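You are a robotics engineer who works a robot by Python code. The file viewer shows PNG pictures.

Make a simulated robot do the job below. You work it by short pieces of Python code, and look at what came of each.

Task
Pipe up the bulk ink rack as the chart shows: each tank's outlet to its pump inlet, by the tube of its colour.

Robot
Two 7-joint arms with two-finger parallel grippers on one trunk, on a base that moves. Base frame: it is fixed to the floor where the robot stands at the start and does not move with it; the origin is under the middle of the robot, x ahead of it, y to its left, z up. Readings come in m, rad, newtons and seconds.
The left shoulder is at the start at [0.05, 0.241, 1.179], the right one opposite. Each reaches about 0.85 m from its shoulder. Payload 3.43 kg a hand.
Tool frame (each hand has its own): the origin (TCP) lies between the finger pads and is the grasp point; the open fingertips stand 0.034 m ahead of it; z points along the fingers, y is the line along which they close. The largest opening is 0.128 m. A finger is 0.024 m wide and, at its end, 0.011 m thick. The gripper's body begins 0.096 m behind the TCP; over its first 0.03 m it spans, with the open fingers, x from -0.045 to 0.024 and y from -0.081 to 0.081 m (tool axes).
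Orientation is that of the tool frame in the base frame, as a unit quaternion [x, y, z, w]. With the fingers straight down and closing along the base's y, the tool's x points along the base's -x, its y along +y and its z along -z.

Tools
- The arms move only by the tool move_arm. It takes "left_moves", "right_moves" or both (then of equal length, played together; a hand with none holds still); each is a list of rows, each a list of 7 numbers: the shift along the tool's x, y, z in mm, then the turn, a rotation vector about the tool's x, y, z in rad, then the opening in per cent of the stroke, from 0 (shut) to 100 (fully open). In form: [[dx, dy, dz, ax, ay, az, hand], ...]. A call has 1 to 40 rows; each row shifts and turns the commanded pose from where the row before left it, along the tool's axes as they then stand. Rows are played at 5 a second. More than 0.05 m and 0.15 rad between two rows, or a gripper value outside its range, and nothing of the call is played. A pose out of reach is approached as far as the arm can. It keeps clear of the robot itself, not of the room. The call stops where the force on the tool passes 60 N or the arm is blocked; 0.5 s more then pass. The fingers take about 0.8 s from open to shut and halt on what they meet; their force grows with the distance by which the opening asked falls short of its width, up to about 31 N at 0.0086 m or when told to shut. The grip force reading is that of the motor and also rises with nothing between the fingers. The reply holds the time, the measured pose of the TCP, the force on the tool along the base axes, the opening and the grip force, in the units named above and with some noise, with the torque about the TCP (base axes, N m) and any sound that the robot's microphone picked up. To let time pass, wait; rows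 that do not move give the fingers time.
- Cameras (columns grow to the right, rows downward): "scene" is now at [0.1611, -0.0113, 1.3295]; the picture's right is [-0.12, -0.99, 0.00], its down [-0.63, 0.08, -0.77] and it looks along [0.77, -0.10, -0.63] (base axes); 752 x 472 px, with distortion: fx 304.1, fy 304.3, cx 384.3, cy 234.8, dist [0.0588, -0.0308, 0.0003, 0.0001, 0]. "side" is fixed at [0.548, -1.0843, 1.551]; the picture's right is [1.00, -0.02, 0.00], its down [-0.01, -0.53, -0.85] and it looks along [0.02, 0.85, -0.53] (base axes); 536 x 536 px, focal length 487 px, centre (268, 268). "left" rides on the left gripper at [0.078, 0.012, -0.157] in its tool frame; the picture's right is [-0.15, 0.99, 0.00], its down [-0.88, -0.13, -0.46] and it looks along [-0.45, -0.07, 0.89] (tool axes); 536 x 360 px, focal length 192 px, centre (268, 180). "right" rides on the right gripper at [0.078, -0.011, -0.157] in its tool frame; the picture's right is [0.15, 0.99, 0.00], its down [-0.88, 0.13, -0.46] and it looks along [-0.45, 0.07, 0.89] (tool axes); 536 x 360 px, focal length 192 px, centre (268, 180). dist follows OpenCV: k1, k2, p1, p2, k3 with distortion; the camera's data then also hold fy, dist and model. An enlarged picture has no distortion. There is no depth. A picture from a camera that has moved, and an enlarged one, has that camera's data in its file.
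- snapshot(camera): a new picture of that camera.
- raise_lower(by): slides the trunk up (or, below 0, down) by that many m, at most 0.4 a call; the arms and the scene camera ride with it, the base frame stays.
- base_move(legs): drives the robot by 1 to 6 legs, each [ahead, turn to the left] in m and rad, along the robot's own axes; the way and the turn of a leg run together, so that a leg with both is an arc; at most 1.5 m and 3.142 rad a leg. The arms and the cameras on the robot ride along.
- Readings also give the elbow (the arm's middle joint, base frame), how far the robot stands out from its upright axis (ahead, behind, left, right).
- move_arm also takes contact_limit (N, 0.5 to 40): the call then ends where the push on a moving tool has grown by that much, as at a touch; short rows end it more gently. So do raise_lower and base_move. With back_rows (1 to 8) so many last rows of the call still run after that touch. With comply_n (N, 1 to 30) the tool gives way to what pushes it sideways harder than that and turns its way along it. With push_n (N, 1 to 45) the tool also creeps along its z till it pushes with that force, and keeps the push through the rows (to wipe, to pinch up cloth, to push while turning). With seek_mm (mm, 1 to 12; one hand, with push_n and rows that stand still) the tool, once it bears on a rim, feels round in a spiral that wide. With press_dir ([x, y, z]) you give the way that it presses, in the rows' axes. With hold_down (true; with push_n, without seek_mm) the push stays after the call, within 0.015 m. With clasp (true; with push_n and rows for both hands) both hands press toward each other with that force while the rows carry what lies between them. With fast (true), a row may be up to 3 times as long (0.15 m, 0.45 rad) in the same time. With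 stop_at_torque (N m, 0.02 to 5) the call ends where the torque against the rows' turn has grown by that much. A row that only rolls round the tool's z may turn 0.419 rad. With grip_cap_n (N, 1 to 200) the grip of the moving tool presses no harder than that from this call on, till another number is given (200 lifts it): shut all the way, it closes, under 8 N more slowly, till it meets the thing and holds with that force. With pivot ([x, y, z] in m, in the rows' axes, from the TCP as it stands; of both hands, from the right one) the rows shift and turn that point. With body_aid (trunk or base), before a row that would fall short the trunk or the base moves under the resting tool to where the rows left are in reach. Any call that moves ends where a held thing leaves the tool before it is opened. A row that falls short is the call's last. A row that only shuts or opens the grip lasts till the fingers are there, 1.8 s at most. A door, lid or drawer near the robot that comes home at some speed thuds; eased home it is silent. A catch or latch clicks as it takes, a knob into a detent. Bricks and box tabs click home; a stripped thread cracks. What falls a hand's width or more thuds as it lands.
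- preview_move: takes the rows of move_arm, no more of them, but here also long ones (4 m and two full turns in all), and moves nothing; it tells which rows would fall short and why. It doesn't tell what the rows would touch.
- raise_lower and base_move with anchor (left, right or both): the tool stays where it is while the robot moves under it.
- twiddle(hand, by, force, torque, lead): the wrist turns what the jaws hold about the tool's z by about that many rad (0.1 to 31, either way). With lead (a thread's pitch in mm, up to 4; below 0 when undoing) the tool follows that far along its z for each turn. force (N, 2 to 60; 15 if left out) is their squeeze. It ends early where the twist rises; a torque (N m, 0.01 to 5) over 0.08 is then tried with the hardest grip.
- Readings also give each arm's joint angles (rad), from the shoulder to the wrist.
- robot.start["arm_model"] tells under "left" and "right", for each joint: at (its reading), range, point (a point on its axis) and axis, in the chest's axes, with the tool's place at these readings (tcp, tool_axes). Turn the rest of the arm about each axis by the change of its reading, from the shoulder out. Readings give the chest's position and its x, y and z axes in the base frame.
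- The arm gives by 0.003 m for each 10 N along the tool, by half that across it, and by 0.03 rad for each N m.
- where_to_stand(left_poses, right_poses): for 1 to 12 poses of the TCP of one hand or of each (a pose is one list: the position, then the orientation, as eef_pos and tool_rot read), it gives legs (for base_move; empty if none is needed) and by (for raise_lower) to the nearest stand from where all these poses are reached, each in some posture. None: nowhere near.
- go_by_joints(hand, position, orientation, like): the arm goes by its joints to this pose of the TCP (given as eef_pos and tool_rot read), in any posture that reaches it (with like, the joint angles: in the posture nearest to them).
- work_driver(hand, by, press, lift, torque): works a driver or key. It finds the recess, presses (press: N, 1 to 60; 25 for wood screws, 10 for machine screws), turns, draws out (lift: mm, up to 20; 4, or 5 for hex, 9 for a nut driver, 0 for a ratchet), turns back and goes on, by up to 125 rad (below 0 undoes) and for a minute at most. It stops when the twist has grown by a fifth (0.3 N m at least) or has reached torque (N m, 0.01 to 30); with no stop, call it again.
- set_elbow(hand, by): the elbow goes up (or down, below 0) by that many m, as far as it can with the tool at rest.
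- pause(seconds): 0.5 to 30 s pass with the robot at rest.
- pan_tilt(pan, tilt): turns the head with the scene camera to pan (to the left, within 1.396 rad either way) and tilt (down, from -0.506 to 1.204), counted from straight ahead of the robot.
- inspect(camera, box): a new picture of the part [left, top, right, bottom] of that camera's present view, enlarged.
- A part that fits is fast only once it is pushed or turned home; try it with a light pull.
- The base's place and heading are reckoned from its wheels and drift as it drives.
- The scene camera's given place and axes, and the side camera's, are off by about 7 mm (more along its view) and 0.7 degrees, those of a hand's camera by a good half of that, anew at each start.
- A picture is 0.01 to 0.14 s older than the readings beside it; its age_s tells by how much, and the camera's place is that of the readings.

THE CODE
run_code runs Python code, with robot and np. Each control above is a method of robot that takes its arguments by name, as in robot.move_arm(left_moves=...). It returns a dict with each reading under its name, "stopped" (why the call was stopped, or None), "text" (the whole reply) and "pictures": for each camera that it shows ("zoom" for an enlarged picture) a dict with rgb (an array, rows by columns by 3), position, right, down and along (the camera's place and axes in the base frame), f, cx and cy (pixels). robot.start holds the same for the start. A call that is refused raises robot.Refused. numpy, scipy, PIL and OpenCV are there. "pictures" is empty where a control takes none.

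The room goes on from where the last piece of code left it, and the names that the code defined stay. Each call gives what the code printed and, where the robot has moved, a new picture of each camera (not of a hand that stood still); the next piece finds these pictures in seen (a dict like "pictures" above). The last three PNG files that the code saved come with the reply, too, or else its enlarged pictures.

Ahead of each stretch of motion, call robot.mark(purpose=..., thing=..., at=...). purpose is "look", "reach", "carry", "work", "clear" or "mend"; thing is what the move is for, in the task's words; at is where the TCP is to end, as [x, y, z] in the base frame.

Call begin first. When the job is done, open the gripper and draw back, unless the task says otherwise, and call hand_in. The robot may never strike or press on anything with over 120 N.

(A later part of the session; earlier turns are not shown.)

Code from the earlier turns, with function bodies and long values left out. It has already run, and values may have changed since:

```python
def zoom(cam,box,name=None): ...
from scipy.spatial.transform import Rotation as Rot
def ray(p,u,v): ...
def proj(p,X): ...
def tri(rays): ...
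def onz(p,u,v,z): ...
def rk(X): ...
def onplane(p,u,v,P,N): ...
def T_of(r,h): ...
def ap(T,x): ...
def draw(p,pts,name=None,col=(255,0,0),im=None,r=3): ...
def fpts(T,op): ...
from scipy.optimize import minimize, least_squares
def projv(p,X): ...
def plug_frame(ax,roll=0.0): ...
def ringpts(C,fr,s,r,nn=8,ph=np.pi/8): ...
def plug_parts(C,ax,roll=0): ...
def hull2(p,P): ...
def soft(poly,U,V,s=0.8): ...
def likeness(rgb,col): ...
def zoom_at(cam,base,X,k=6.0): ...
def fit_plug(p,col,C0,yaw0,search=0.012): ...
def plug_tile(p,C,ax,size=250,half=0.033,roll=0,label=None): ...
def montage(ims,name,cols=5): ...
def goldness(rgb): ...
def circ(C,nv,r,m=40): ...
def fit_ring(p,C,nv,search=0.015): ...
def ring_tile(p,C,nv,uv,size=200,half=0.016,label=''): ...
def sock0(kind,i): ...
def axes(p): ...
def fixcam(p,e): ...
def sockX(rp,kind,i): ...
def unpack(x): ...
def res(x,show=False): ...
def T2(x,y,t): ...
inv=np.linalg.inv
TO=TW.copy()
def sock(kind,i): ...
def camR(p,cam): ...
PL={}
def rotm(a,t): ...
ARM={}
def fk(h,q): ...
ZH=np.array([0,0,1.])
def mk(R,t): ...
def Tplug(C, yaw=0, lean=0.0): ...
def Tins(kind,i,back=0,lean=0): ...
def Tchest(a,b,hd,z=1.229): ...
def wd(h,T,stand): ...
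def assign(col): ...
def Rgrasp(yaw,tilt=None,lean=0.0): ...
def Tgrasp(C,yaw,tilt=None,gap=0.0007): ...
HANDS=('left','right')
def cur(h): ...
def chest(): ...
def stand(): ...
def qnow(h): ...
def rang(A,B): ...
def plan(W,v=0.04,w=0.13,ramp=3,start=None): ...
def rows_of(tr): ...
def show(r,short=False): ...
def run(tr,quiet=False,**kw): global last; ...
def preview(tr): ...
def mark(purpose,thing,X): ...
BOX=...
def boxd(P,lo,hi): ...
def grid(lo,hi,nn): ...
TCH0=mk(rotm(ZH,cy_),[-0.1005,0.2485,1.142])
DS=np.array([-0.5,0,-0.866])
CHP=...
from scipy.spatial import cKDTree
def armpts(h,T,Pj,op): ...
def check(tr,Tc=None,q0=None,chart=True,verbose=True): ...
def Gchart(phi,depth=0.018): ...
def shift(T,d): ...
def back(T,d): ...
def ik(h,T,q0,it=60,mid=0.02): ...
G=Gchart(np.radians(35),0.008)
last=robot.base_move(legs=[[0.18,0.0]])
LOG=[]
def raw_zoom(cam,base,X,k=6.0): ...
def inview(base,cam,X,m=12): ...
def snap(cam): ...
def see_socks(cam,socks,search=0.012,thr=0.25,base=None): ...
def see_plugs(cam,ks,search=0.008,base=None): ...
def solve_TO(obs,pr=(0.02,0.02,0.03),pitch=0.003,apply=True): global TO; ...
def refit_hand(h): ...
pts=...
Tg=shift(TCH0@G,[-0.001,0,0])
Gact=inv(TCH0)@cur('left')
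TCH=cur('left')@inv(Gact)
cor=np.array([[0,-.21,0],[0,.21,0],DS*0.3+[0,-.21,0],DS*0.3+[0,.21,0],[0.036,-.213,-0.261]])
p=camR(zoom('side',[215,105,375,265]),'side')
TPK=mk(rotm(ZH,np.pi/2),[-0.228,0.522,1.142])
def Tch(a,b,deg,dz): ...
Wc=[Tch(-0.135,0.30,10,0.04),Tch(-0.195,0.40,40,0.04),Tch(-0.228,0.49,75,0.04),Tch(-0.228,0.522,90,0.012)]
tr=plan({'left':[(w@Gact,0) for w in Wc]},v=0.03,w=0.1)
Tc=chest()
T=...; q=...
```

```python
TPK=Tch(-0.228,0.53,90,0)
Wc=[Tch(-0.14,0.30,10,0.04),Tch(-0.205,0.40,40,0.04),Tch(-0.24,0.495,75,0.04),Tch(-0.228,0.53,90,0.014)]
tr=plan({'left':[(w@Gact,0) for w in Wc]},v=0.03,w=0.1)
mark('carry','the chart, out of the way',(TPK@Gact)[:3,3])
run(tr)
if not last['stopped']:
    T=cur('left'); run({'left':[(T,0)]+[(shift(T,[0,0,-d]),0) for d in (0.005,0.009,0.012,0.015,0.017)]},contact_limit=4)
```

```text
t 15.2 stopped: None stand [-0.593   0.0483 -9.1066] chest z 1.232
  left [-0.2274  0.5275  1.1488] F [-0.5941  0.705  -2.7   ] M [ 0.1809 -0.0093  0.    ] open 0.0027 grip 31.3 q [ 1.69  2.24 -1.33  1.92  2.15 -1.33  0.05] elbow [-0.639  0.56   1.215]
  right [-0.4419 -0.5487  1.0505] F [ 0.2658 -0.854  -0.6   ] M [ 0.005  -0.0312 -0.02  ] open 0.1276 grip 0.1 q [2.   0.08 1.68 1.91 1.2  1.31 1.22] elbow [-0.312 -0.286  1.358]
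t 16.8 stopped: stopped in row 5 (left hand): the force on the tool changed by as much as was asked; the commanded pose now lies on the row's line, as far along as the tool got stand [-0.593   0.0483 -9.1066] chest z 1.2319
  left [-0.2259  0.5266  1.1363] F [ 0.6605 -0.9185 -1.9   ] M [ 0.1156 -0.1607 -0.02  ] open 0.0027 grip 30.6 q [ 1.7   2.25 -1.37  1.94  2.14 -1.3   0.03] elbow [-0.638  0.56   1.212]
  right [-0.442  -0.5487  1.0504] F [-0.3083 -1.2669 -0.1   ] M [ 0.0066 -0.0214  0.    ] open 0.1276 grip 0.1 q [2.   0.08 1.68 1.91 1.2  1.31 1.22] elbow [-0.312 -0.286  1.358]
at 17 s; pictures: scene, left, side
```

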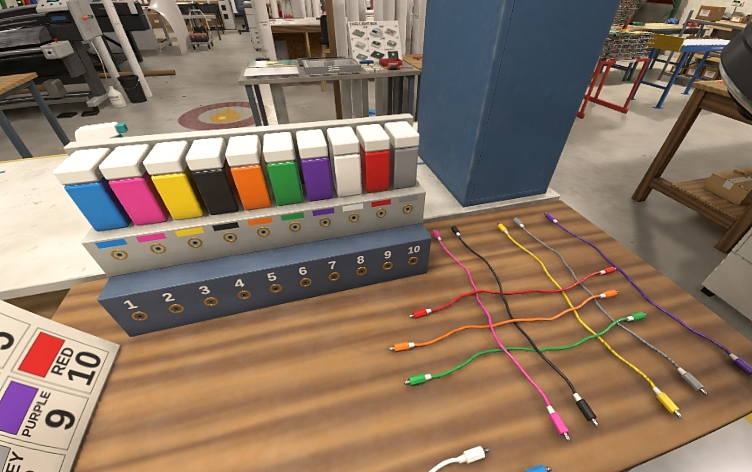

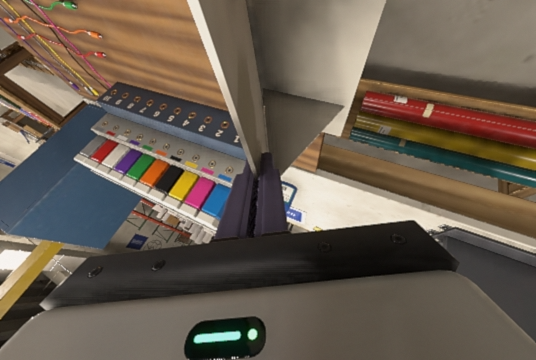

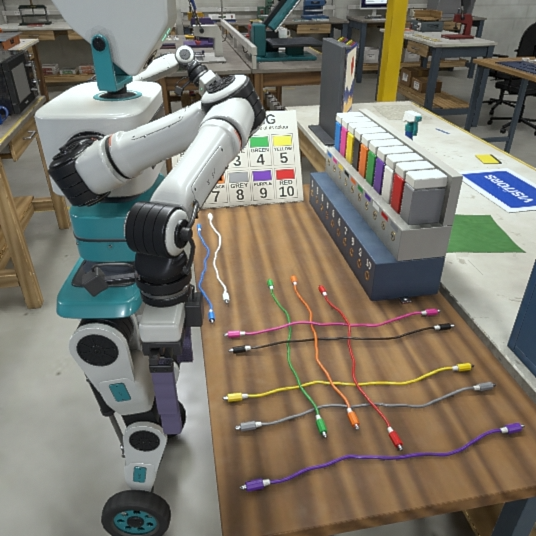

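```python
T=cur('left'); T1=shift(T,[0,0,-0.0012])
mark('clear','the chart',T[:3,3]+[0,0,0.07])
run({'left':[(T,0),(T1,0),(T1,50)]},quiet=True); Tpark_grip=cur('left').copy(); TCH=Tpark_grip@inv(Gact)
mark('look','the tubes and the rack',T[:3,3])
last=robot.pan_tilt(pan=-0.05,tilt=0.88); show(last,True)
ALLS=[(k,i) for k in('in','out') for i in range(1,11)]
ob,t1=see_socks('scene',ALLS)
pl,t2=see_plugs('scene',[k for k in PL if not k.startswith('black')])
ob+= [('scene',p,PL[k][0],uv,k) for k,(C,y,p,uv) in pl.items()]
solve_TO(ob); LOG.append(('A',TO.copy(),ob)); print(stand())
montage(t1+t2,'a.png',10)
```

```text
t 19.6 stopped: None stand [-0.593   0.0483 -9.1066] chest z 1.232
  left [-0.2256  0.5265  1.1343] F [-0.4754 -0.429  -0.1   ] M [ 0.0214  0.0066 -0.01  ] open 0.0635 grip 0.0 
  right [-0.442  -0.5488  1.0504] F [ 0.7089 -0.6224  0.1   ] M [0.0032 0.0197 0.01  ] open 0.1276 grip 0.2 
rack shift mm [ 0. -0.] deg 0.05 pitch 0.0003 res mm {'in1': [-0.3, -0.0], 'in2': [-0.2, -0.1], 'in3': [-0.1, -0.0], 'in4': [-0.1, 0.0], 'in5': [0.1, 0.1], 'in6': [0.1, 0.1], 'in7': [0.0, 0.0], 'in8': [0.0, 0.1], 'in9': [-0.1, 0.2], 'in10': [-0.2, 0.1], 'out1': [-0.3, -0.3], 'out2': [-0.1, -0.3], 'out3': [0.0, -0.3], 'out4': [0.1, -0.2], 'out5': [0.2, -0.2], 'out6': [0.1, -0.1], 'out7': [0.1, -0.1], 'out8': [0.1, 0.0], 'out9': [-0.1, 0.1], 'out10': [-0.1, 0.1], 'purple far': [0.1, 0.4], 'grey near': [-0.6, -0.5], 'grey far': [0.2, 0.1], 'yellow near': [-0.0, -0.1], 'yellow far': [0.3, 0.2], 'pink near': [0.4, -0.1], 'blue R': [0.1, 0.0], 'white R': [-0.3, -0.0], 'white L': [-0.5, 0.5], 'green L': [0.3, 0.2], 'green R': [-0.2, -0.1], 'orange L': [0.5, -0.1], 'orange R': [-0.1, -0.1], 'red R': [-0.2, 0.1], 'pink far': [0.9, 0.0], 'red L': [0.5, -0.1]}
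[-0.593   0.0488 -0.1598]
at 20 s; pictures: scene, left, side, a.png
```

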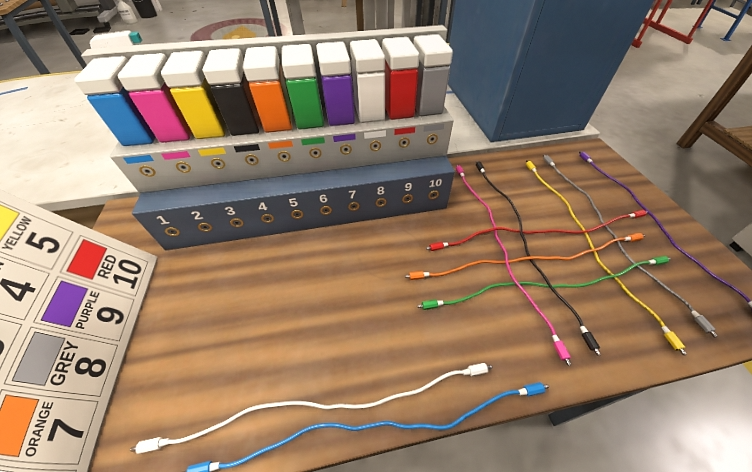

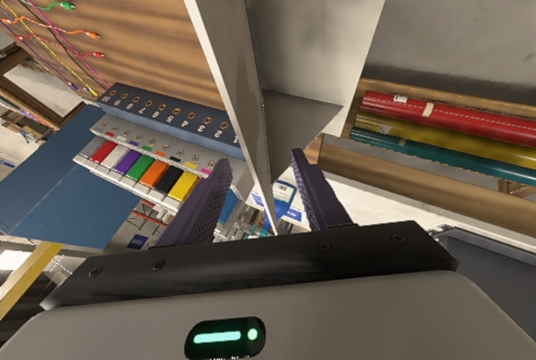

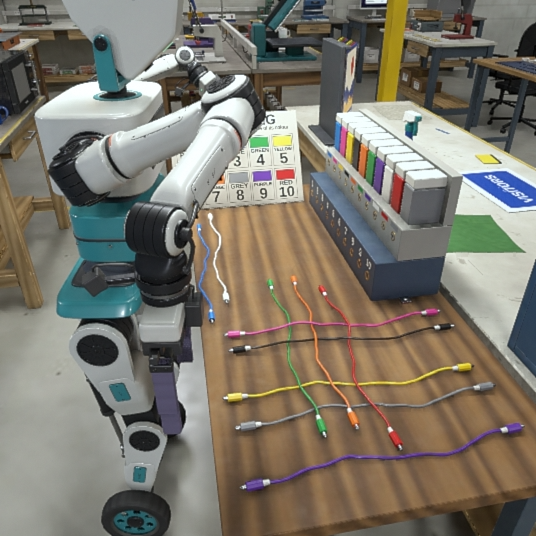

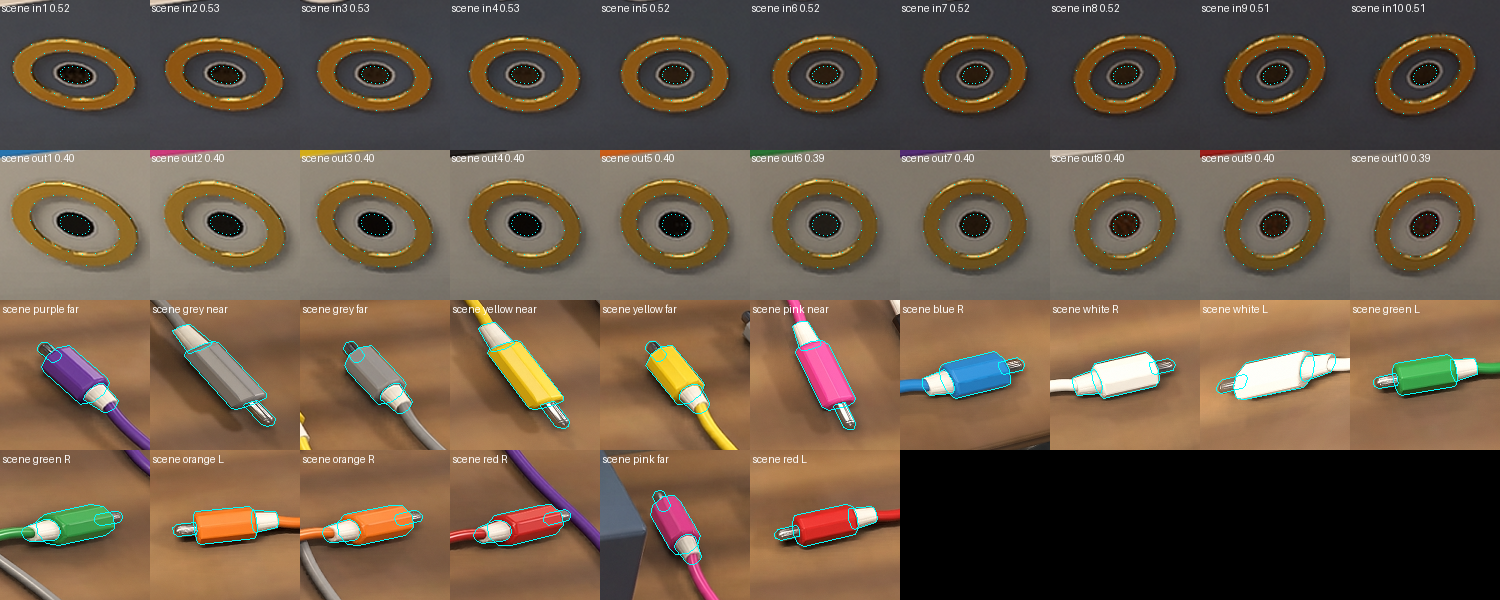

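```python
def Tp(a,b,z,deg,lean=0): return Tplug([a,b,z],np.radians(deg),np.radians(lean))
GO=25
gL=Tgrasp(*PL['orange L']); gR=Tgrasp(*PL['orange R']); T=cur('left'); TRr=cur('right')
def Rz(T,deg): return mk(rotm(ZH,np.radians(deg))@T[:3,:3],T[:3,3])
W={'left':[(shift(T,[0,0.012,0.075]),50),(Tp(-0.18,0.33,1.17,30),40),(Tp(-0.17,0.08,1.05,65),GO),(shift(gL,[0,0,0.06]),GO),(shift(gL,[0,0,0.03]),GO)],
   'right':[(Rz(shift(TRr,[0.01,0,0]),25),85),(Tp(-0.33,-0.54,1.01,100),60),(Tp(-0.24,-0.54,0.99,185),35),(shift(Rz(gR,-10),[0,0,0.06]),GO),(shift(gR,[0,0,0.03]),GO)]}
tr=plan(W,v=0.045,w=0.147,ramp=2); check(tr); preview(tr);
```

```text
left 35 rows; err 0.3184 margins [0.02 0.02 1.08 0.31 0.75 0.22 0.02] end [-1.13  2.55  1.08  2.06  1.73 -0.96  2.98] elbow [-0.24  0.4   1.34] {'chart': (0.024, 2, 178)}
right 35 rows; err 0.0000 margins [0.89 0.19 0.42 0.6  1.67 0.39 0.31] end [ 1.81 -0.17  2.15  1.35  1.04  0.83 -2.7 ] elbow [-0.28 -0.21  1.29] {}
arm-arm 0.055 at 30
preview 35 rows: left hand would fall short: row 32 (row 32: the arm would meet the robot's body; short by 0.016 m and 0.017 rad; no clear posture reaches the last pose from here; it does with the base 0.1 m ahead and 0.0 to the left; it does with the tool turned by [0.017, -0.244, -0.087] rad about the base axes; with body_aid the robot looks for a place from which the rows are in reach)
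at 20 s; pictures: scene, side
```

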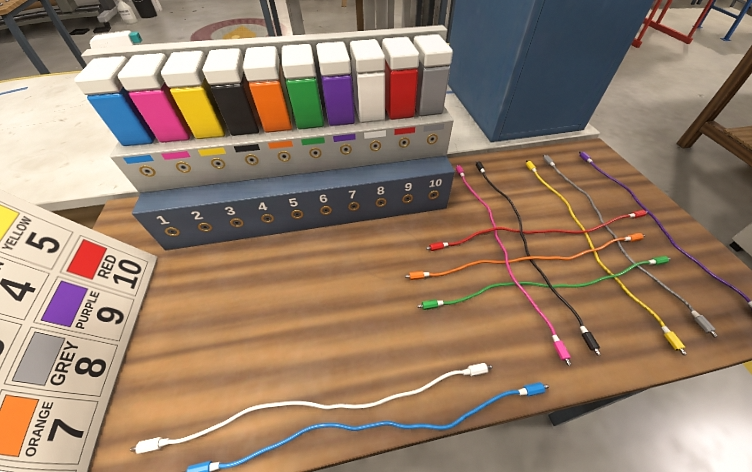

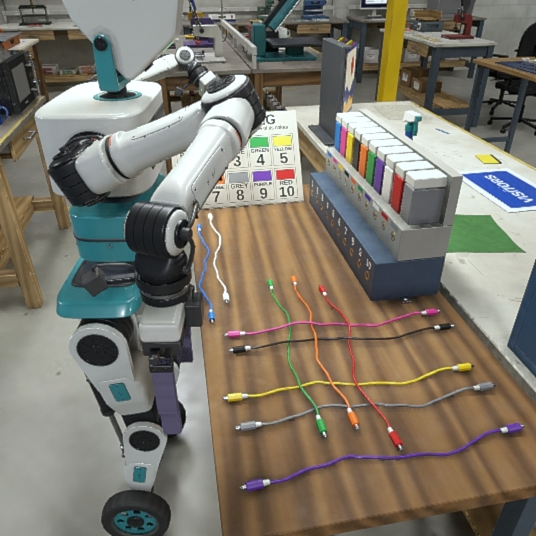

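```python
KZ={}
for h in HANDS:
    T,P,A=fk(h,np.zeros(7)); A=np.round(A); qs=np.linspace(0.17,2.51,60)
    ds=[np.linalg.norm(fk(h,[0,0,0,x,0,0,0])[1][5]-P[1]) for x in qs]
    KZ[h]=dict(S=P[1],El=P[3],Wr=P[5],A=A,R0=T[:3,:3],qs=qs,ds=np.array(ds)); print(h,A.tolist(),P.round(3).tolist())
def wrapq(x): return (x+np.pi)%(2*np.pi)-np.pi
SW=np.radians(np.arange(-30,151,3.0))    # swivel: 0 elbow down, 90 out, 180 up
def iksw(h,T,sw=None):
    """all postures for a pose in chest axes; returns Q (n,7), elbows, swivels"""
    sw=SW if sw is None else np.atleast_1d(sw); K=KZ[h]; A=K['A']; w=ap(T,[0,0,-0.236])-K['S']; d=np.linalg.norm(w)
    if not K['ds'][-1]<d<K['ds'][0]: return None
    q4=np.interp(-d,-K['ds'],K['qs']); R4=rotm(A[3],q4); e0=K['El']-K['S']; w0=e0+R4@(K['Wr']-K['El'])
    u0=w0/np.linalg.norm(w0); v0=e0-(e0@u0)*u0; v0/=np.linalg.norm(v0); F0_=np.stack([u0,v0,np.cross(u0,v0)],1)
    u=w/d; dn=-ZH+u[2]*u; dn/=np.linalg.norm(dn); out=np.cross(ZH,u); out/=np.linalg.norm(out); out*=1 if h=='left' else -1
    v=np.outer(np.cos(sw),dn)+np.outer(np.sin(sw),out); Rs=np.stack([np.tile(u,(len(sw),1)),v,np.cross(u,v)],2)@F0_.T
    Bm=A[:3].T.copy(); s3=np.sign(np.linalg.det(Bm)); Bm[:,2]*=s3
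    e=Rot.from_matrix(Bm.T@Rs@Bm).as_euler('XYZ'); e[:,2]*=s3; e2=np.stack([wrapq(e[:,0]+np.pi),wrapq(np.pi-e[:,1]),wrapq(e[:,2]+np.pi)],1)
    Rw=(Rs@R4).transpose(0,2,1)@T[:3,:3]@K['R0'].T; Bw=np.stack([A[4],A[5],np.cross(A[4],A[5])],1); s7=A[4]@A[6]
    f=Rot.from_matrix(Bw.T@Rw@Bw).as_euler('XYX'); f[:,2]*=s7; f2=np.stack([wrapq(f[:,0]+np.pi),-f[:,1],wrapq(f[:,2]+np.pi)],1)
    Q=np.vstack([np.hstack([a,np.full((len(sw),1),q4),b]) for a in(e,e2) for b in(f,f2)]); El=np.tile(K['S']+Rs@e0,(4,1)); sws=np.tile(sw,4)
    ok=((Q>ARM[h]['rng'][:,0])&(Q<ARM[h]['rng'][:,1])).all(1)
    return Q[ok],El[ok],sws[ok]
def swivel(h,q):
    T,P,A=fk(h,q); u=P[5]-P[1];u/=np.linalg.norm(u); dn=-ZH+u[2]*u; dn/=np.linalg.norm(dn); out=np.cross(ZH,u); out/=np.linalg.norm(out); out*=1 if h=='left' else -1
    e=P[3]-P[1]; return np.arctan2(e@out,e@dn)
for h in HANDS:
    s=swivel(h,qnow(h)); print(np.degrees(s),iksw(h,fk(h,qnow(h))[0],s)[0],qnow(h))
for k in (30,31,32,35):
    r=iksw('left',inv(chest())@tr['left'][k][0]); m=r[0][:,5]<0; print(k,'max q2',r[0][m][:,1].max().round(2),r[0][m][r[0][m][:,1].argmax()].round(2))
```

```text
left [[0.0, -1.0, 0.0], [1.0, 0.0, 0.0], [-0.0, 0.0, 1.0], [0.0, -1.0, 0.0], [0.0, 0.0, 1.0], [0.0, -1.0, 0.0], [-0.0, 0.0, 1.0]] [[0.05, 0.177, 0.0], [0.05, 0.241, 0.0], [0.05, 0.241, -0.093], [0.07, 0.241, -0.31], [0.05, 0.241, -0.406], [0.05, 0.241, -0.61], [0.05, 0.241, -0.665]]
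right [[0.0, -1.0, 0.0], [-1.0, 0.0, -0.0], [0.0, -0.0, -1.0], [-0.0, -1.0, 0.0], [0.0, -0.0, -1.0], [-0.0, -1.0, 0.0], [0.0, -0.0, -1.0]] [[0.05, -0.177, 0.0], [0.05, -0.241, 0.0], [0.05, -0.241, -0.093], [0.07, -0.241, -0.31], [0.05, -0.241, -0.406], [0.05, -0.241, -0.61], [0.05, -0.241, -0.665]]
76.55150930232837 [[ 1.6961  2.2501 -1.381   1.9392  2.138  -1.29    0.019 ]] [ 1.696  2.25  -1.381  1.939  2.138 -1.29   0.019]
-114.51983160975387 [[ 2.0002  0.0843  1.6759  1.9086  1.2028  1.3062  1.22  ]
 [ 2.0002  0.0843  1.6759  1.9086 -1.9388 -1.3062 -1.9216]] [2.    0.084 1.676 1.909 1.203 1.306 1.22 ]
30 max q2 -0.2 [ 1.59 -0.2  -1.55  1.11  1.5  -1.9   2.88]
31 max q2 -0.26 [ 1.57 -0.26 -1.57  1.    1.49 -1.88  2.87]
32 max q2 -0.32 [ 1.55 -0.32 -1.58  0.91  1.48 -1.86  2.86]
35 max q2 -0.36 [ 1.42 -0.36 -1.57  0.82  1.34 -1.82  2.83]
at 20 s; pictures: none, as the robot has not moved
```

```python
SW=np.radians(np.arange(-180,180,5.0)); CFG={'left':-1,'right':1}
def margin(h,Q,El,cfg=None):
    cfg=CFG[h] if cfg is None else cfg
    m=np.stack([Q[:,1]+0.27,2.56-Q[:,1],(Q[:,3]-0.45)*0.7,2.5-Q[:,3],2.0-np.abs(Q[:,5]),3.0-np.abs(Q[:,6]),2.86-np.abs(Q[:,4]),2.56-np.abs(Q[:,2]),2.96-Q[:,0],Q[:,0]+0.5,(El[:,2]+0.2)*4],1).min(1)
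    return np.where(Q[:,5]*cfg>0,m,-1) if cfg else m
def best(h,T,stn,cfg=None,full=False):
    r=iksw(h,inv(Tchest(*stn))@T)
    if r is None or len(r[0])==0: return (-1,None) if full else -1
    m=margin(h,r[0],r[1],cfg); i=m.argmax()
    return (m[i],r[0][i],np.degrees(r[2][i])) if full else m[i]
B=np.arange(-0.5,0.201,0.025)
def sym(m): return '#' if m>0.2 else '+' if m>0.08 else '.'
def insposes(col,lean=15):
    As=assign(col); return [(h,Tins(*As[h],0,np.radians(-lean if h=='left' else lean))) for h in As]
def pkposes(col,ends): return [(h,Tgrasp(*PL[col+' '+e])) for h,e in zip(HANDS,ends)]
def smap(col,a0=-0.59,hds=range(20,-61,-10),ends=None):
    print(col,assign(col),'a0',a0)
    sets=[insposes(col)]+[pkposes(col,e) for e in (ends or ([('L','R')] if col+' L' in PL else [('near','far'),('far','near')]))]
    for hd in hds:
        ln='  '.join(''.join(sym(min(best(h,T,(a0,b,np.radians(hd))) for h,T in S)) for b in B) for S in sets)
        if ln.strip('. '): print('%4d'%hd,ln)
    print('     '+'  '.join(['-.5 -.4 -.3 -.2 -.1 0   .1  .']*len(sets)))
for col in ['orange','black','purple','red','grey','pink','green','yellow']: smap(col)
for col in ['white','blue']: smap(col,hds=range(20,-21,-10)); smap(col,-0.70,hds=range(20,-21,-10))
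```

```text
+++.....+++..........
 -20 .....................+#######  ...++##+++...................
 -30 .........................+++#  .......++....................
 -40 .............................  ...............+++++.........
     -.5 -.4 -.3 -.2 -.1 0   .1  .  -.5 -.4 -.3 -.2 -.1 0   .1  .
black {'left': ('in', 2), 'right': ('out', 4)} a0 -0.59
  20 ................+############  ...+###+.....................  .............................
  10 ...................+#########  ......++#++..................  .............................
   0 ......................+######  ...........++................  ..+..........................
 -10 ..........................+##  .............................  ....++#+.....................
 -20 .............................  .............................  .......+###+.................
 -30 .............................  .............................  .........++###+..............
 -40 .............................  .............................  ............++###............
 -50 .............................  .............................  ................++++.........
     -.5 -.4 -.3 -.2 -.1 0   .1  .  -.5 -.4 -.3 -.2 -.1 0   .1  .  -.5 -.4 -.3 -.2 -.1 0   .1  .
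purple {'left': ('out', 7), 'right': ('in', 9)} a0 -0.59
  20 .......+++######++...........  .............................  .............................
  10 ......++#############+.......  .............................  .............................
   0 .........++##############+...  +............................  .............................
 -10 .............+##############+  .............................  .............................
 -20 ................++##########+  .............................  #+...........................
 -30 .....................++##++..  .............................  ####.........................
 -40 .............................  .............................  +#####+......................
 -50 .............................  .............................  ...++###+....................
     -.5 -.4 -.3 -.2 -.1 0   .1  .  -.5 -.4 -.3 -.2 -.1 0   .1  .  -.5 -.4 -.3 -.2 -.1 0   .1  .
red {'left': ('out', 9), 'right': ('in', 10)} a0 -0.59
  20 ...+++#####++................  ######++.....................
  10 ....+###########++...........  ##########++.................
   0 .......+############+........  ##############+..............
 -10 ..........++############+....  +######+++++++++++...........
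 -20 ..............++##########+..  ...+#++++........++++........
 -30 ...................++##+.....  .......+.....................
     -.5 -.4 -.3 -.2 -.1 0   .1  .  -.5 -.4 -.3 -.2 -.1 0   .1  .
grey {'left': ('in', 8), 'right': ('out', 10)} a0 -0.59
  20 ..+#############++...........  +............................  .............................
  10 .....+##############++.......  #++..........................  .............................
   0 ........++##############+....  ..+++........................  .............................
 -10 ............++############++.  .............................  #+...........................
 -20 .................++####++....  .............................  ####+........................
 -30 .............................  .............................  .++####+.....................
 -40 .............................  .............................  ....++####+..................
 -50 .............................  .............................  .......+++##+................
     -.5 -.4 -.3 -.2 -.1 0   .1  .  -.5 -.4 -.3 -.2 -.1 0   .1  .  -.5 -.4 -.3 -.2 -.1 0   .1  .
pink {'left': ('in', 1), 'right': ('out', 2)} a0 -0.59
  20 ....................+########  .....+###+...................  .............................
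  10 .......................+#####  ........+##++................  .............................
   0 ..........................++#  .............++..............  ....++.......................
 -10 .............................  .............................  ......++##+..................
 -20 .............................  .............................  .........+###+...............
 -30 .............................  .............................  ...........++###+............
 -40 .............................  .............................  ..............++###+.........
 -50 .............................  .............................  .................+++#+.......
     -.5 -.4 -.3 -.2 -.1 0   .1  .  -.5 -.4 -.3 -.2 -.1 0   .1  .  -.5 -.4 -.3 -.2 -.1 0   .1  .
green {'left': ('in', 4), 'right': ('out', 6)} a0 -0.59
  20 ...........+#############++..  ######++++++++...............
  10 ..............+##############  #######+++++.................
   0 .................++##########  #####+++.....................
 -10 .....................+#######  +####++......................
 -20 ..........................++#  ..++++.....++++++++++........
 -30 .............................  ...........++#########+++....
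 -40 .............................  .............++########+.....
 -50 .............................  ................+++++........
     -.5 -.4 -.3 -.2 -.1 0   .1  .  -.5 -.4 -.3 -.2 -.1 0   .1  .
yellow {'left': ('out', 3), 'right': ('in', 5)} a0 -0.59
  20 ................+++######++..  ##+..........................  .............................
  10 ...............++############  +###++.......................  .............................
   0 ..................++#########  ...++#++.....................  +............................
 -10 .....................++######  .............................  +###+........................
 -20 .........................++##  .............................  .++####+.....................
 -30 .............................  .............................  ....+#####+..................
 -40 .............................  .............................  ......++#####................
 -50 .............................  .............................  .........+++###+.............
 -60 .............................  .............................  ...............+++...........
     -.5 -.4 -.3 -.2 -.1 0   .1  .  -.5 -.4 -.3 -.2 -.1 0   .1  .  -.5 -.4 -.3 -.2 -.1 0   .1  .
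white {'left': ('in', 6), 'right': ('out', 8)} a0 -0.59
  20 .......+#############++......  .........++######++..........
  10 ..........+##############+...  ...........++##++++++........
   0 .............+##############+  .............++..............
 -10 .................+###########  ...........................++
 -20 .....................++####++  .............................
     -.5 -.4 -.3 -.2 -.1 0   .1  .  -.5 -.4 -.3 -.2 -.1 0   .1  .
white {'left': ('in', 6), 'right': ('out', 8)} a0 -0.7
  20 .............................  ........+#############+++++++
  10 .............................  ...........+###########+++++.
   0 .............................  .............++#######++.....
 -10 .............................  ................+####++......
 -20 .............................  ..................+++.+....++
     -.5 -.4 -.3 -.2 -.1 0   .1  .  -.5 -.4 -.3 -.2 -.1 0   .1  .
blue {'left': ('out', 1), 'right': ('in', 3)} a0 -0.59
  20 .....................+++#####  .......++####++..............
  10 ....................+########  .........++++................
   0 .......................+#####  .............................
 -10 ..........................+##  .............................
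 -20 .............................  ...........................++
     -.5 -.4 -.3 -.2 -.1 0   .1  .  -.5 -.4 -.3 -.2 -.1 0   .1  .
blue {'left': ('out', 1), 'right': ('in', 3)} a0 -0.7
  20 .............................  .....++##########++..........
  10 .............................  ........++#########++........
   0 .............................  ..........++######++.........
 -10 .............................  .............++++.+....++++++
 -20 .............................  ........................++###
     -.5 -.4 -.3 -.2 -.1 0   .1  .  -.5 -.4 -.3 -.2 -.1 0   .1  .
at 20 s; pictures: none, as the robot has not moved
```

```python
smap('orange',hds=range(10,-51,-10))
for stn in [(-0.593,0.049,-9),(-0.593,0.049,-20),(-0.593,0.049,-30),(-0.593,0.049,-38),(-0.59,-0.03,-30),(-0.59,-0.08,-35)]:
    s=(stn[0],stn[1],np.radians(stn[2])); print(stn)
    for h,T in pkposes('orange',('L','R')):
        for d in (0,-0.2):
            m=best(h,shift(T,[d,0,-0.3*d]),s,full=True); print('   ',h,d,np.round(m[0],2),None if m[1] is None else m[1].round(2),m[2:] )
```

```text
orange {'left': ('out', 5), 'right': ('in', 7)} a0 -0.59
  10 ...........+#############++..  ##############++.............
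   0 ..............+##############  ##########++++++++...........
 -10 .................+###########  ++######+++.....+++..........
 -20 .....................+#######  ...++##+++...................
 -30 .........................+++#  .......++....................
 -40 .............................  ...............+++++.........
     -.5 -.4 -.3 -.2 -.1 0   .1  .  -.5 -.4 -.3 -.2 -.1 0   .1  .
(-0.593, 0.049, -9)
    left 0 -0.09 [ 1.35 -0.36 -1.55  0.81  1.25 -1.8   2.82] (np.float64(80.0),)
    left -0.2 -0.12 [ 1.46 -0.39 -1.59  1.47  1.58 -1.88 -2.75] (np.float64(85.0),)
    right 0 0.63 [ 1.6   1.02 -1.91  1.35 -1.8   1.32 -1.36] (np.float64(105.00000000000001),)
    right -0.2 0.41 [ 1.85  1.73 -1.92  2.09 -1.95  1.59 -1.38] (np.float64(90.0),)
(-0.593, 0.049, -20)
    left 0 0.04 [ 1.81 -0.22 -2.29  1.14  2.12 -1.33  2.96] (np.float64(135.0),)
    left -0.2 0.07 [ 1.46 -0.2  -1.58  1.63  1.63 -1.86 -2.59] (np.float64(85.0),)
    right 0 0.45 [ 1.28  0.67 -1.32  1.09 -2.12  1.53 -1.54] (np.float64(80.0),)
    right -0.2 0.47 [ 1.7   1.36 -1.81  1.96 -1.89  1.53 -1.33] (np.float64(95.0),)
(-0.593, 0.049, -30)
    left 0 0.01 [ 1.98 -0.12 -2.53  1.38  2.33 -1.12  2.99] (np.float64(150.0),)
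    left -0.2 0.24 [ 1.59 -0.03 -1.68  1.78  1.77 -1.71 -2.46] (np.float64(95.0),)
    right 0 0.2 [ 1.18  0.24 -0.86  0.73 -2.58  1.59 -1.81] (np.float64(50.0),)
    right -0.2 0.55 [ 1.75  1.05 -1.89  1.8  -1.83  1.45 -1.34] (np.float64(100.0),)
(-0.593, 0.049, -38)
    left 0 0.03 [ 1.48  0.41 -1.73  1.56  1.55 -1.68 -2.97] (np.float64(95.0),)
    left -0.2 0.38 [ 1.67  0.11 -1.74  1.9   1.83 -1.61 -2.37] (np.float64(100.0),)
    right 0 -1 None ()
    right -0.2 0.61 [ 1.78  0.79 -1.95  1.65 -1.76  1.38 -1.38] (np.float64(105.00000000000001),)
(-0.59, -0.03, -30)
    left 0 0.0 [ 1.56  0.44 -1.83  1.71  1.57 -1.62 -3.  ] (np.float64(100.0),)
    left -0.2 0.4 [ 1.68  0.15 -1.75  2.1   1.81 -1.59 -2.34] (np.float64(100.0),)
    right 0 0.41 [ 1.33  0.34 -1.42  1.04 -2.11  1.56 -1.42] (np.float64(80.0),)
    right -0.2 0.5 [ 1.87  0.96 -2.03  2.   -1.79  1.45 -1.07] (np.float64(105.00000000000001),)
(-0.59, -0.08, -35)
    left 0 0.07 [ 1.66  0.7  -1.98  1.96  1.57 -1.53 -2.93] (np.float64(105.00000000000001),)
    left -0.2 0.15 [ 1.44  0.36 -1.58  2.35  1.7  -1.79 -2.15] (np.float64(85.0),)
    right 0 0.38 [ 1.3   0.14 -1.37  1.   -2.18  1.61 -1.38] (np.float64(75.0),)
    right -0.2 0.49 [ 1.81  0.75 -1.95  2.01 -1.76  1.49 -0.94] (np.float64(105.00000000000001),)
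at 20 s; pictures: none, as the robot has not moved
```

```python
CFG={'left':1,'right':1}
for col in ['orange','green','red','white','blue']: smap(col,hds=range(20,-31,-10))
for col in ['black','pink','yellow']: smap(col,hds=range(20,-51,-10))
```

```text
orange {'left': ('out', 5), 'right': ('in', 7)} a0 -0.59
  20 ..............++####++.......  ###########++................
  10 ...........++############++..  ##############++.............
   0 ..............+##############  #################+...........
 -10 .................+###########  ++##################+........
 -20 .....................+#######  ...++##################+.....
 -30 .........................+++#  .......++##############+.....
     -.5 -.4 -.3 -.2 -.1 0   .1  .  -.5 -.4 -.3 -.2 -.1 0   .1  .
green {'left': ('in', 4), 'right': ('out', 6)} a0 -0.59
  20 ...........+..+##########++..  ######++++++++...............
  10 ..............+##############  ###############+.............
   0 .................++##########  #################++..........
 -10 .....................+#######  +###################+........
 -20 ..........................++#  ..++++++++############++.....
 -30 .............................  ...........++############+...
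     -.5 -.4 -.3 -.2 -.1 0   .1  .  -.5 -.4 -.3 -.2 -.1 0   .1  .
red {'left': ('out', 9), 'right': ('in', 10)} a0 -0.59
  20 .....++####++................  ######++.....................
  10 ....+###########++...........  ##########++.................
   0 .......+############+........  ##############+..............
 -10 ..........++############+....  +################+...........
 -20 ..............++##########+..  ...+################+........
 -30 ...................++##+.....  .......+++#####++............
     -.5 -.4 -.3 -.2 -.1 0   .1  .  -.5 -.4 -.3 -.2 -.1 0   .1  .
white {'left': ('in', 6), 'right': ('out', 8)} a0 -0.59
  20 .........++##########++......  .........++######++..........
  10 ..........+##############+...  ...........++##++++++........
   0 .............+##############+  .............++..............
 -10 .................+###########  ...........................++
 -20 .....................++####++  .............................
     -.5 -.4 -.3 -.2 -.1 0   .1  .  -.5 -.4 -.3 -.2 -.1 0   .1  .
blue {'left': ('out', 1), 'right': ('in', 3)} a0 -0.59
  20 .......................++####  .......++####++..............
  10 ....................++#######  .........++++................
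   0 .......................+#####  .............................
 -10 ..........................+##  .............................
 -20 .............................  ...........................++
     -.5 -.4 -.3 -.2 -.1 0   .1  .  -.5 -.4 -.3 -.2 -.1 0   .1  .
black {'left': ('in', 2), 'right': ('out', 4)} a0 -0.59
  20 ..................++#########  ...+###+.....................  .............................
  10 ...................+#########  ......++#++..................  .............................
   0 ......................+######  ...........++................  ..+..........................
 -10 ..........................+##  .............................  ....++#+.....................
 -20 .............................  .............................  .......+###+.................
 -30 .............................  .............................  .........++###+..............
 -40 .............................  .............................  ............++###............
 -50 .............................  .............................  ................++++.........
     -.5 -.4 -.3 -.2 -.1 0   .1  .  -.5 -.4 -.3 -.2 -.1 0   .1  .  -.5 -.4 -.3 -.2 -.1 0   .1  .
pink {'left': ('in', 1), 'right': ('out', 2)} a0 -0.59
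  20 ....................++#######  .....+###+...................  .............................
  10 .......................+#####  ........+##++................  .............................
   0 ..........................++#  .............++..............  ....++.......................
 -10 .............................  .............................  ......++##+..................
 -20 .............................  .............................  .........+###+...............
 -30 .............................  .............................  ...........++###+............
 -40 .............................  .............................  ..............++###+.........
 -50 .............................  .............................  .................+++#+.......
     -.5 -.4 -.3 -.2 -.1 0   .1  .  -.5 -.4 -.3 -.2 -.1 0   .1  .  -.5 -.4 -.3 -.2 -.1 0   .1  .
yellow {'left': ('out', 3), 'right': ('in', 5)} a0 -0.59
  20 ..................++#####++..  ##+..........................  .............................
  10 ...............++############  +###++.......................  .............................
   0 ..................++#########  ...++#++.....................  +............................
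 -10 .....................++######  .............................  +###+........................
 -20 .........................++##  .............................  .++####+.....................
 -30 .............................  .............................  ....+#####+..................
 -40 .............................  .............................  ......++#####................
 -50 .............................  .............................  .........+++###+.............
     -.5 -.4 -.3 -.2 -.1 0   .1  .  -.5 -.4 -.3 -.2 -.1 0   .1  .  -.5 -.4 -.3 -.2 -.1 0   .1  .
at 20 s; pictures: none, as the robot has not moved
```

```python
for col in ['purple','grey']: smap(col,hds=range(20,-51,-10))
for col in ['white','blue']: smap(col,-0.69,hds=range(20,-21,-10))
```

```text
purple {'left': ('out', 7), 'right': ('in', 9)} a0 -0.59
  20 ..........++####++...........  .............................  .............................
  10 ......++#############+.......  .............................  .............................
   0 .........++##############+...  +............................  .............................
 -10 .............+##############+  .............................  .............................
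 -20 ................++##########+  .............................  #+...........................
 -30 .....................++##++..  .............................  ####.........................
 -40 .............................  .............................  +#####+......................
 -50 .............................  .............................  ...++###+....................
     -.5 -.4 -.3 -.2 -.1 0   .1  .  -.5 -.4 -.3 -.2 -.1 0   .1  .  -.5 -.4 -.3 -.2 -.1 0   .1  .
grey {'left': ('in', 8), 'right': ('out', 10)} a0 -0.59
  20 ..+..+##########++...........  +............................  .............................
  10 .....+##############++.......  #++..........................  .............................
   0 ........++##############+....  ..+++........................  .............................
 -10 ............++############++.  .............................  #+...........................
 -20 .................++####++....  .............................  ####+........................
 -30 .............................  .............................  .++####+.....................
 -40 .............................  .............................  ....++####+..................
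 -50 .............................  .............................  .......+++##+................
     -.5 -.4 -.3 -.2 -.1 0   .1  .  -.5 -.4 -.3 -.2 -.1 0   .1  .  -.5 -.4 -.3 -.2 -.1 0   .1  .
white {'left': ('in', 6), 'right': ('out', 8)} a0 -0.69
  20 .............................  ........+############+++.....
  10 ................++++.........  ...........+#############++++
   0 .......................+++...  .............++##############
 -10 .............................  ...............++#+++++######
 -20 .............................  ........................+++##
     -.5 -.4 -.3 -.2 -.1 0   .1  .  -.5 -.4 -.3 -.2 -.1 0   .1  .
blue {'left': ('out', 1), 'right': ('in', 3)} a0 -0.69
  20 .............................  ......+#########++...........
  10 .............................  ........++#########+++......+
   0 ...........................++  ..........++###++++#####+++##
 -10 .............................  .............++.....++++#####
 -20 .............................  ........................++###
     -.5 -.4 -.3 -.2 -.1 0   .1  .  -.5 -.4 -.3 -.2 -.1 0   .1  .
at 20 s; pictures: none, as the robot has not moved
```

```python
def check(tr,stn=None,chart=True,q0=None):
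    Tc=chest() if stn is None else Tchest(*stn); tree=cKDTree(CHP@TCH[:3,:3].T+TCH[:3,3]); pts={}
    for h in tr:
        sw=swivel(h,(q0 or {}).get(h,qnow(h))); ms=[];cl={};pts[h]=[];qq=[]
        for k,(T,o) in enumerate(tr[h]):
            r=iksw(h,inv(Tc)@T)
            if r is None or len(r[0])==0: ms.append(-1); pts[h].append(None); continue
            m=margin(h,r[0],r[1]); sc=np.minimum(m,0.3)-0.15*np.abs(wrapq(r[2]-sw))-0.03*np.abs(wrapq(r[2]-1.6)); i=sc.argmax(); sw=r[2][i]; q=r[0][i]; ms.append(m[i]); qq.append(q)
            P=fk(h,q)[1]@Tc[:3,:3].T+Tc[:3,3]; A,rad=armpts(h,T,P,o); pts[h].append((A,rad))
            ds={nm:boxd(A,*b)-rad for nm,b in BOX.items() if nm!='table'}
            if chart: ds['chart']=tree.query(A)[0]-rad
            for nm,d in ds.items():
                if d.min()<cl.get(nm,(9,))[0]: cl[nm]=(round(float(d.min()),3),k,int(d.argmin()))
        jump=np.abs(np.diff(qq,axis=0)).max() if len(qq)>1 else 0
        print(h,len(ms)-1,'rows; margin %.2f at %d, end %.2f; jump %.2f'%(min(ms),np.argmin(ms),ms[-1],jump),'q',qq[-1].round(2) if qq else None,'sw %d'%np.degrees(sw),{k:v for k,v in cl.items() if v[0]<0.05})
    if len(tr)==2:
        dd=[9 if a is None or b is None else (np.linalg.norm(a[0][:,None]-b[0][None],axis=2)-a[1][:,None]-b[1][None]).min() for a,b in zip(pts['left'],pts['right'])]; print('arm-arm %.3f at %d'%(min(dd),np.argmin(dd)))
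s0=stand(); s1=s0+[0,0,np.radians(-14)]; Dturn=T2(*s1)@inv(T2(*s0))
T=cur('left'); Ta=mk(rotm(ZH,0.15)@T[:3,:3],[-0.27,0.47,1.225]); qa=best('left',Ta,s0,-1,True); print(qa)
for Tb in [Tp(-0.2,0.0,1.02,70),Tp(-0.24,0.05,1.06,60),shift(gL,[0,0,0.1])]:
    qb=best('left',Tb,s1,1,True); print(qb); Tc=Tchest(*s1); tree=cKDTree(CHP@TCH[:3,:3].T+TCH[:3,3]); A_,B_=(Dturn@Ta)[:3,3],Tb[:3,3]; o=[]
    for f in np.linspace(0,1,11):
        Tq,P,_=fk('left',qa[1]*(1-f)+qb[1]*f); Tq=Tc@Tq; P=P@Tc[:3,:3].T+Tc[:3,3]; A,rad=armpts('left',Tq,P,30); d=Tq[:3,3]-A_; u=(B_-A_)/np.linalg.norm(B_-A_)
        o.append([*Tq[:3,3],(boxd(A,*BOX['tanks'])-rad).min(),(tree.query(A)[0]-rad).min(),np.linalg.norm(d-(d@u)*u)])
    print(np.round(o,2).T)
for h,Tt in insposes('orange',15): print(h,best(h,Tt,s1,full=True))
for h,Tt in (('left',gL),('right',gR)): print(h,[round(best(h,shift(Tt,[d,0,-0.3*d]),s1),2) for d in (0,-0.1,-0.2,-0.24)])
```

```text
(np.float64(0.34434055328351265), array([ 1.9709,  2.2064, -1.0755,  2.1557,  2.073 , -1.6173,  0.5846]), np.float64(50.0))
(np.float64(0.5013255924303937), array([ 2.1303,  0.2313, -2.0291,  1.8372, -1.1292,  1.4789, -0.1285]), np.float64(125.00000000000001))
[[-0.18 -0.07  0.01  0.04  0.02 -0.05 -0.14 -0.23 -0.28 -0.27 -0.2 ]
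 [ 0.38  0.36  0.32  0.24  0.12  0.   -0.09 -0.14 -0.13 -0.07 -0.01]
 [ 1.23  1.27  1.34  1.42  1.47  1.48  1.42  1.32  1.19  1.09  1.05]
 [ 0.22  0.13  0.15  0.18  0.18  0.2   0.22  0.22  0.22  0.22  0.21]
 [ 0.01  0.    0.02  0.04  0.07  0.1   0.15  0.2   0.23  0.23  0.23]
 [ 0.    0.12  0.23  0.32  0.39  0.41  0.38  0.3   0.19  0.08  0.  ]]
(np.float64(0.3841343174455236), array([ 2.2038,  0.3941, -1.8789,  2.1159, -1.1183,  1.5698, -0.1334]), np.float64(119.99999999999999))
[[-0.18 -0.08 -0.01  0.01 -0.03 -0.12 -0.23 -0.32 -0.35 -0.32 -0.25]
 [ 0.38  0.36  0.31  0.23  0.12  0.02 -0.06 -0.09 -0.07 -0.01  0.04]
 [ 1.23  1.28  1.36  1.44  1.5   1.5   1.44  1.34  1.21  1.12  1.09]
 [ 0.22  0.14  0.17  0.21  0.22  0.24  0.27  0.25  0.25  0.26  0.25]
 [ 0.01 -0.    0.01  0.03  0.06  0.09  0.13  0.18  0.22  0.23  0.23]
 [ 0.    0.12  0.22  0.32  0.38  0.4   0.37  0.28  0.18  0.08  0.  ]]
(np.float64(0.2887896271209194), array([ 1.7898,  0.0188, -1.8498,  1.2644, -1.292 ,  1.6963, -0.0568]), np.float64(110.0))
[[-0.18 -0.06  0.04  0.09  0.1   0.05 -0.03 -0.12 -0.18 -0.19 -0.16]
 [ 0.38  0.38  0.34  0.27  0.15  0.01 -0.11 -0.18 -0.19 -0.15 -0.1 ]
 [ 1.23  1.28  1.35  1.43  1.47  1.47  1.41  1.29  1.16  1.06  1.02]
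 [ 0.22  0.13  0.16  0.16  0.16  0.17  0.16  0.13  0.12  0.14  0.16]
 [ 0.01  0.01  0.03  0.05  0.07  0.11  0.15  0.21  0.23  0.23  0.23]
 [ 0.    0.13  0.26  0.35  0.42  0.43  0.38  0.29  0.17  0.06  0.  ]]
left (np.float64(0.7082234805311314), array([ 1.7264,  1.1003, -1.6248,  1.7918, -1.6545,  1.2687, -1.9829]), np.float64(90.0))
right (np.float64(0.1093760545754896), array([ 1.4423, -0.1606, -1.558 ,  0.9547, -1.7114,  1.119 , -2.3823]), np.float64(85.0))
left [np.float64(0.29), np.float64(0.26), np.float64(0.13), np.float64(0.05)]
right [np.float64(0.38), np.float64(0.6), np.float64(0.54), np.float64(0.46)]
at 20 s; pictures: none, as the robot has not moved
```

```python
CFG={'left':-1,'right':1}
def roll_legs(s,legs,m=8):
    out=[np.array(s,float)]
    for d,t in legs:
        a,b,h=out[-1]
        for f in np.linspace(0,1,m+1)[1:]:
            c=d*f*np.sinc(t*f/2/np.pi); out.append(np.array([a+c*np.cos(h+t*f/2),b+c*np.sin(h+t*f/2),h+t*f]))
    return np.array(out)
def body_pts(poses=None,stn=None):
    """arm points in the robot's floor frame"""
    s=stand() if stn is None else stn; Tc=Tchest(*s); out=[]
    for h in HANDS:
        if poses is None: q=qnow(h); T=cur(h)
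        else: T=poses[h]; q=best(h,T,s,full=True)[1]
        P=fk(h,q)[1]@Tc[:3,:3].T+Tc[:3,3]; A,r=armpts(h,T,P,25); Ti=inv(T2(*s)); out.append(((A@Ti[:3,:3].T+Ti[:3,3])[::1],r))
    return np.vstack([o[0] for o in out]),np.concatenate([o[1] for o in out])
def drive_plan(goal,s0=None,pts=None,nl=(2,3),amax=-0.58,amin=-0.84,clear=0.04,chart=True):
    s0=stand() if s0 is None else s0; A,r=pts or body_pts(); keep=np.r_[np.arange(0,16),np.arange(16,len(A)//2,7),len(A)//2+np.arange(0,16),np.arange(len(A)//2+16,len(A),7)]
    tree=cKDTree(CHP@TCH[:3,:3].T+TCH[:3,3]); rng=np.random.default_rng(0)
    def clr(S,A,r):
        c,s=np.cos(S[:,2:3]),np.sin(S[:,2:3]); P=np.stack([S[:,:1]+c*A[:,0]-s*A[:,1],S[:,1:2]+s*A[:,0]+c*A[:,1],np.tile(A[:,2],(len(S),1))],-1).reshape(-1,3); rr=np.tile(r,len(S))
        d=np.minimum(boxd(P,*BOX['base']),boxd(P,*BOX['tanks']))
        if chart: d=np.minimum(d,tree.query(P)[0])
        return (d-rr).reshape(len(S),-1).min(1)
    sols=[]
    for N in nl:
        def cost(x): L=x.reshape(-1,2); return np.sqrt((L[:,0]/0.25)**2+(L[:,1]/0.7)**2+0.01).sum()+0.7*N
        cons=[dict(type='eq',fun=lambda x:roll_legs(s0,x.reshape(-1,2),1)[-1]-goal),dict(type='ineq',fun=lambda x:np.r_[amax-roll_legs(s0,x.reshape(-1,2),5)[:,0],roll_legs(s0,x.reshape(-1,2),5)[:,0]-amin])]
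        for t in range(25):
            o=minimize(cost,(rng.normal(size=(N,2))*[0.2,0.7]).ravel(),constraints=cons,method='SLSQP',options=dict(maxiter=80))
            if o.success: sols.append((o.fun,o.x.reshape(-1,2)))
    sols.sort(key=lambda z:z[0])
    for c,L in sols:
        S=roll_legs(s0,L); m=clr(S,A,r).min()
        if m>clear: print('legs',L.round(3).tolist(),'cost %.1f clear %.3f'%(c,m),'a',S[:,0].min().round(2),S[:,0].max().round(3),'hd',np.degrees([S[:,2].min(),S[:,2].max()]).round()); return L
    print('no clear drive',[(round(c,1),round(clr(roll_legs(s0,L),A,r).min(),3)) for c,L in sols[:8]])
def rad3(a,b,d): return np.array([a,b,np.radians(d)])
def find_stand(P,a_s=(-0.585,),bs=np.arange(-0.45,0.16,0.02),hs=np.arange(-50,26,3),cap=0.3,top=5):
    R=[]
    for a in a_s:
        for b in bs:
            for hd in hs:
                m=9
                for h,T in P:
                    m=min(m,best(h,T,rad3(a,b,hd)))
                    if m<0: break
                R.append((round(float(m),2),a,round(float(b),2),int(hd)))
    R.sort(reverse=True); print(R[:top]); return R
def shedO(h,d):
    C,y=PL['orange '+('L' if h=='left' else 'R')]; return Tplug(C+[d,0,0.06],y+(-1 if h=='left' else 1)*np.radians(25)*(-d/0.2))
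P=pkposes('orange',('L','R'))+insposes('orange')+[(h,shedO(h,-0.2)) for h in HANDS]
R=find_stand(P,(-0.585,-0.61),np.arange(-0.3,0,0.02),np.arange(-10,26,3),top=10)
```

```text
[(0.06, -0.585, -0.04, -7), (0.05, -0.585, -0.02, -10), (0.05, -0.585, -0.04, -10), (0.05, -0.61, -0.06, -10), (0.05, -0.61, -0.08, -10), (0.04, -0.585, -0.06, -10), (0.03, -0.61, -0.04, -10), (0.02, -0.585, -0.04, -4), (0.02, -0.61, -0.08, -7), (0.01, -0.585, -0.02, -7)]
at 20 s; pictures: none, as the robot has not moved
```

```python
for stn in [(-0.585,-0.18,12),(-0.585,-0.14,10),(-0.585,-0.1,5),(-0.62,-0.25,10),(-0.65,-0.25,10)]:
    print(stn)
    for h,T in P:
        m=best(h,T,rad3(*stn),full=True); print('   ',h,T[:3,3].round(2),np.round(m[0],2),None if m[1] is None else m[1].round(2))
```

```text
(-0.585, -0.18, 12)
    left [-0.16 -0.1   0.92] 0.23 [ 1.43 -0.04 -1.69  1.39  1.33 -1.72  2.73]
    right [-0.16 -0.53  0.92] 0.41 [ 1.6   1.35 -1.91  2.09 -1.91  1.55 -0.6 ]
    left [0.02 0.12 1.06] 0.4 [ 1.35  0.4  -0.9   1.03  1.23 -1.56  0.32]
    right [-0.03 -0.01  0.96] 0.38 [ 1.43  0.11 -1.55  1.25 -1.97  1.23 -1.69]
    left [-0.36 -0.1   0.98] -0.01 [ 2.42 -0.28 -2.03  2.25  1.96 -0.91  2.97]
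    right [-0.36 -0.53  0.98] -1 None
(-0.585, -0.14, 10)
    left [-0.16 -0.1   0.92] 0.15 [ 1.33 -0.12 -1.57  1.31  1.2  -1.83  2.73]
    right [-0.16 -0.53  0.92] 0.47 [ 1.6   1.39 -1.9   2.03 -1.92  1.53 -0.73]
    left [0.02 0.12 1.06] 0.48 [ 1.4   0.46 -1.08  1.14  1.35 -1.48  0.46]
    right [-0.03 -0.01  0.96] 0.46 [ 1.43  0.19 -1.54  1.35 -1.97  1.23 -1.71]
    left [-0.36 -0.1   0.98] -0.09 [ 2.42 -0.36 -1.99  2.15  2.04 -0.94  2.97]
    right [-0.36 -0.53  0.98] -1 None
(-0.585, -0.1, 5)
    left [-0.16 -0.1   0.92] 0.13 [ 1.33 -0.14 -1.56  1.27  1.23 -1.83  2.81]
    right [-0.16 -0.53  0.92] 0.5 [ 1.57  1.32 -1.86  1.91 -1.92  1.5  -0.86]
    left [0.02 0.12 1.06] 0.59 [ 1.47  0.59 -1.25  1.3   1.45 -1.4   0.63]
    right [-0.03 -0.01  0.96] 0.45 [ 1.43  0.18 -1.54  1.37 -1.95  1.21 -1.78]
    left [-0.36 -0.1   0.98] -1.0 [ 1.38 -0.18 -1.58  2.06 -1.71  1.99  0.06]
    right [-0.36 -0.53  0.98] -1 None
(-0.62, -0.25, 10)
    left [-0.16 -0.1   0.92] 0.38 [ 1.54  0.14 -1.82  1.42  1.42 -1.59  2.62]
    right [-0.16 -0.53  0.92] 0.5 [ 1.7   1.   -2.02  1.93 -1.78  1.5  -0.47]
    left [0.02 0.12 1.06] 0.11 [ 1.87 -0.06  2.42  0.61 -2.04 -1.27 -0.56]
    right [-0.03 -0.01  0.96] -0.05 [ 1.45 -0.32 -1.55  0.54 -1.84  1.13 -2.02]
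    left [-0.36 -0.1   0.98] 0.14 [ 2.47 -0.1  -2.28  2.36  1.86 -0.79  2.86]
    right [-0.36 -0.53  0.98] -1 None
(-0.65, -0.25, 10)
    left [-0.16 -0.1   0.92] 0.37 [ 1.48  0.1  -1.73  1.26  1.35 -1.63  2.51]
    right [-0.16 -0.53  0.92] 0.5 [ 1.67  0.95 -1.99  1.8  -1.76  1.5  -0.54]
    left [0.02 0.12 1.06] -1 None
    right [-0.03 -0.01  0.96] -1 None
    left [-0.36 -0.1   0.98] 0.23 [ 2.39 -0.04 -2.29  2.27  1.83 -0.88  2.77]
    right [-0.36 -0.53  0.98] -1 None
at 20 s; pictures: none, as the robot has not moved
```

```python
S1=rad3(-0.587,-0.18,12); s0=stand(); Dm=T2(*s0)@inv(T2(*S1))   # pose at goal stand -> same robot-relative pose now
rdy={'left':Dm@shift(Rz(gL,-15),[-0.03,0.02,0.10]),'right':Dm@shift(gR,[-0.0,0,0.10])}
print({h:(rdy[h][:3,3],np.degrees(np.arctan2(-rdy[h][1,0],-rdy[h][0,0]))) for h in rdy})
T=cur('left'); TRr=cur('right'); pr=rdy['right'][:3,3]
W={'left':[(shift(T,[0,0.012,0.075]),50),(Tp(-0.2,0.38,1.18,10),40),(Tp(-0.19,0.22,1.11,30),30),(rdy['left'],GO)],
   'right':[(Rz(shift(TRr,[0.0,0,0]),30),85),(Tp(-0.44,-0.53,1.0,100),60),(Tp(-0.43,-0.51,0.99,175),35),(rdy['right'],GO)]}
tr=plan(W,v=0.045,w=0.147,ramp=2); check(tr); preview(tr)
L=drive_plan(S1,pts=body_pts(rdy))
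```

```text
{'left': (array([-0.1873, -0.0057,  1.0162]), np.float64(49.42087704552138)), 'right': (array([-0.3172, -0.4286,  1.0162]), np.float64(-109.69253693881033))}
left 33 rows; margin 0.21 at 21, end 0.34; jump 2.96 q [ 1.78  0.07 -1.75  1.68  1.6  -1.66  2.61] sw 105 {'chart': (0.023, 2, 178)}
right 33 rows; margin 0.01 at 33, end 0.01; jump 0.16 q [ 2.46 -0.23  2.55  2.11  0.46  0.5  -2.14] sw -150 {}
arm-arm 0.139 at 33
preview 33 rows: left hand would fall short: row 27, 28, 29, 30, 31, 32, 33 (row 27: joint 1, 2 at its end (1 is at the shoulder); short by 0.011 m and 0.017 rad; another posture of the arm reaches the last pose; with body_aid the robot looks for a place from which the rows are in reach)
legs [[-0.168, -0.87], [0.357, -0.226], [-0.009, 1.466]] cost 7.1 clear 0.144 a -0.73 -0.58 hd [-72.  12.]
at 20 s; pictures: scene, side
```

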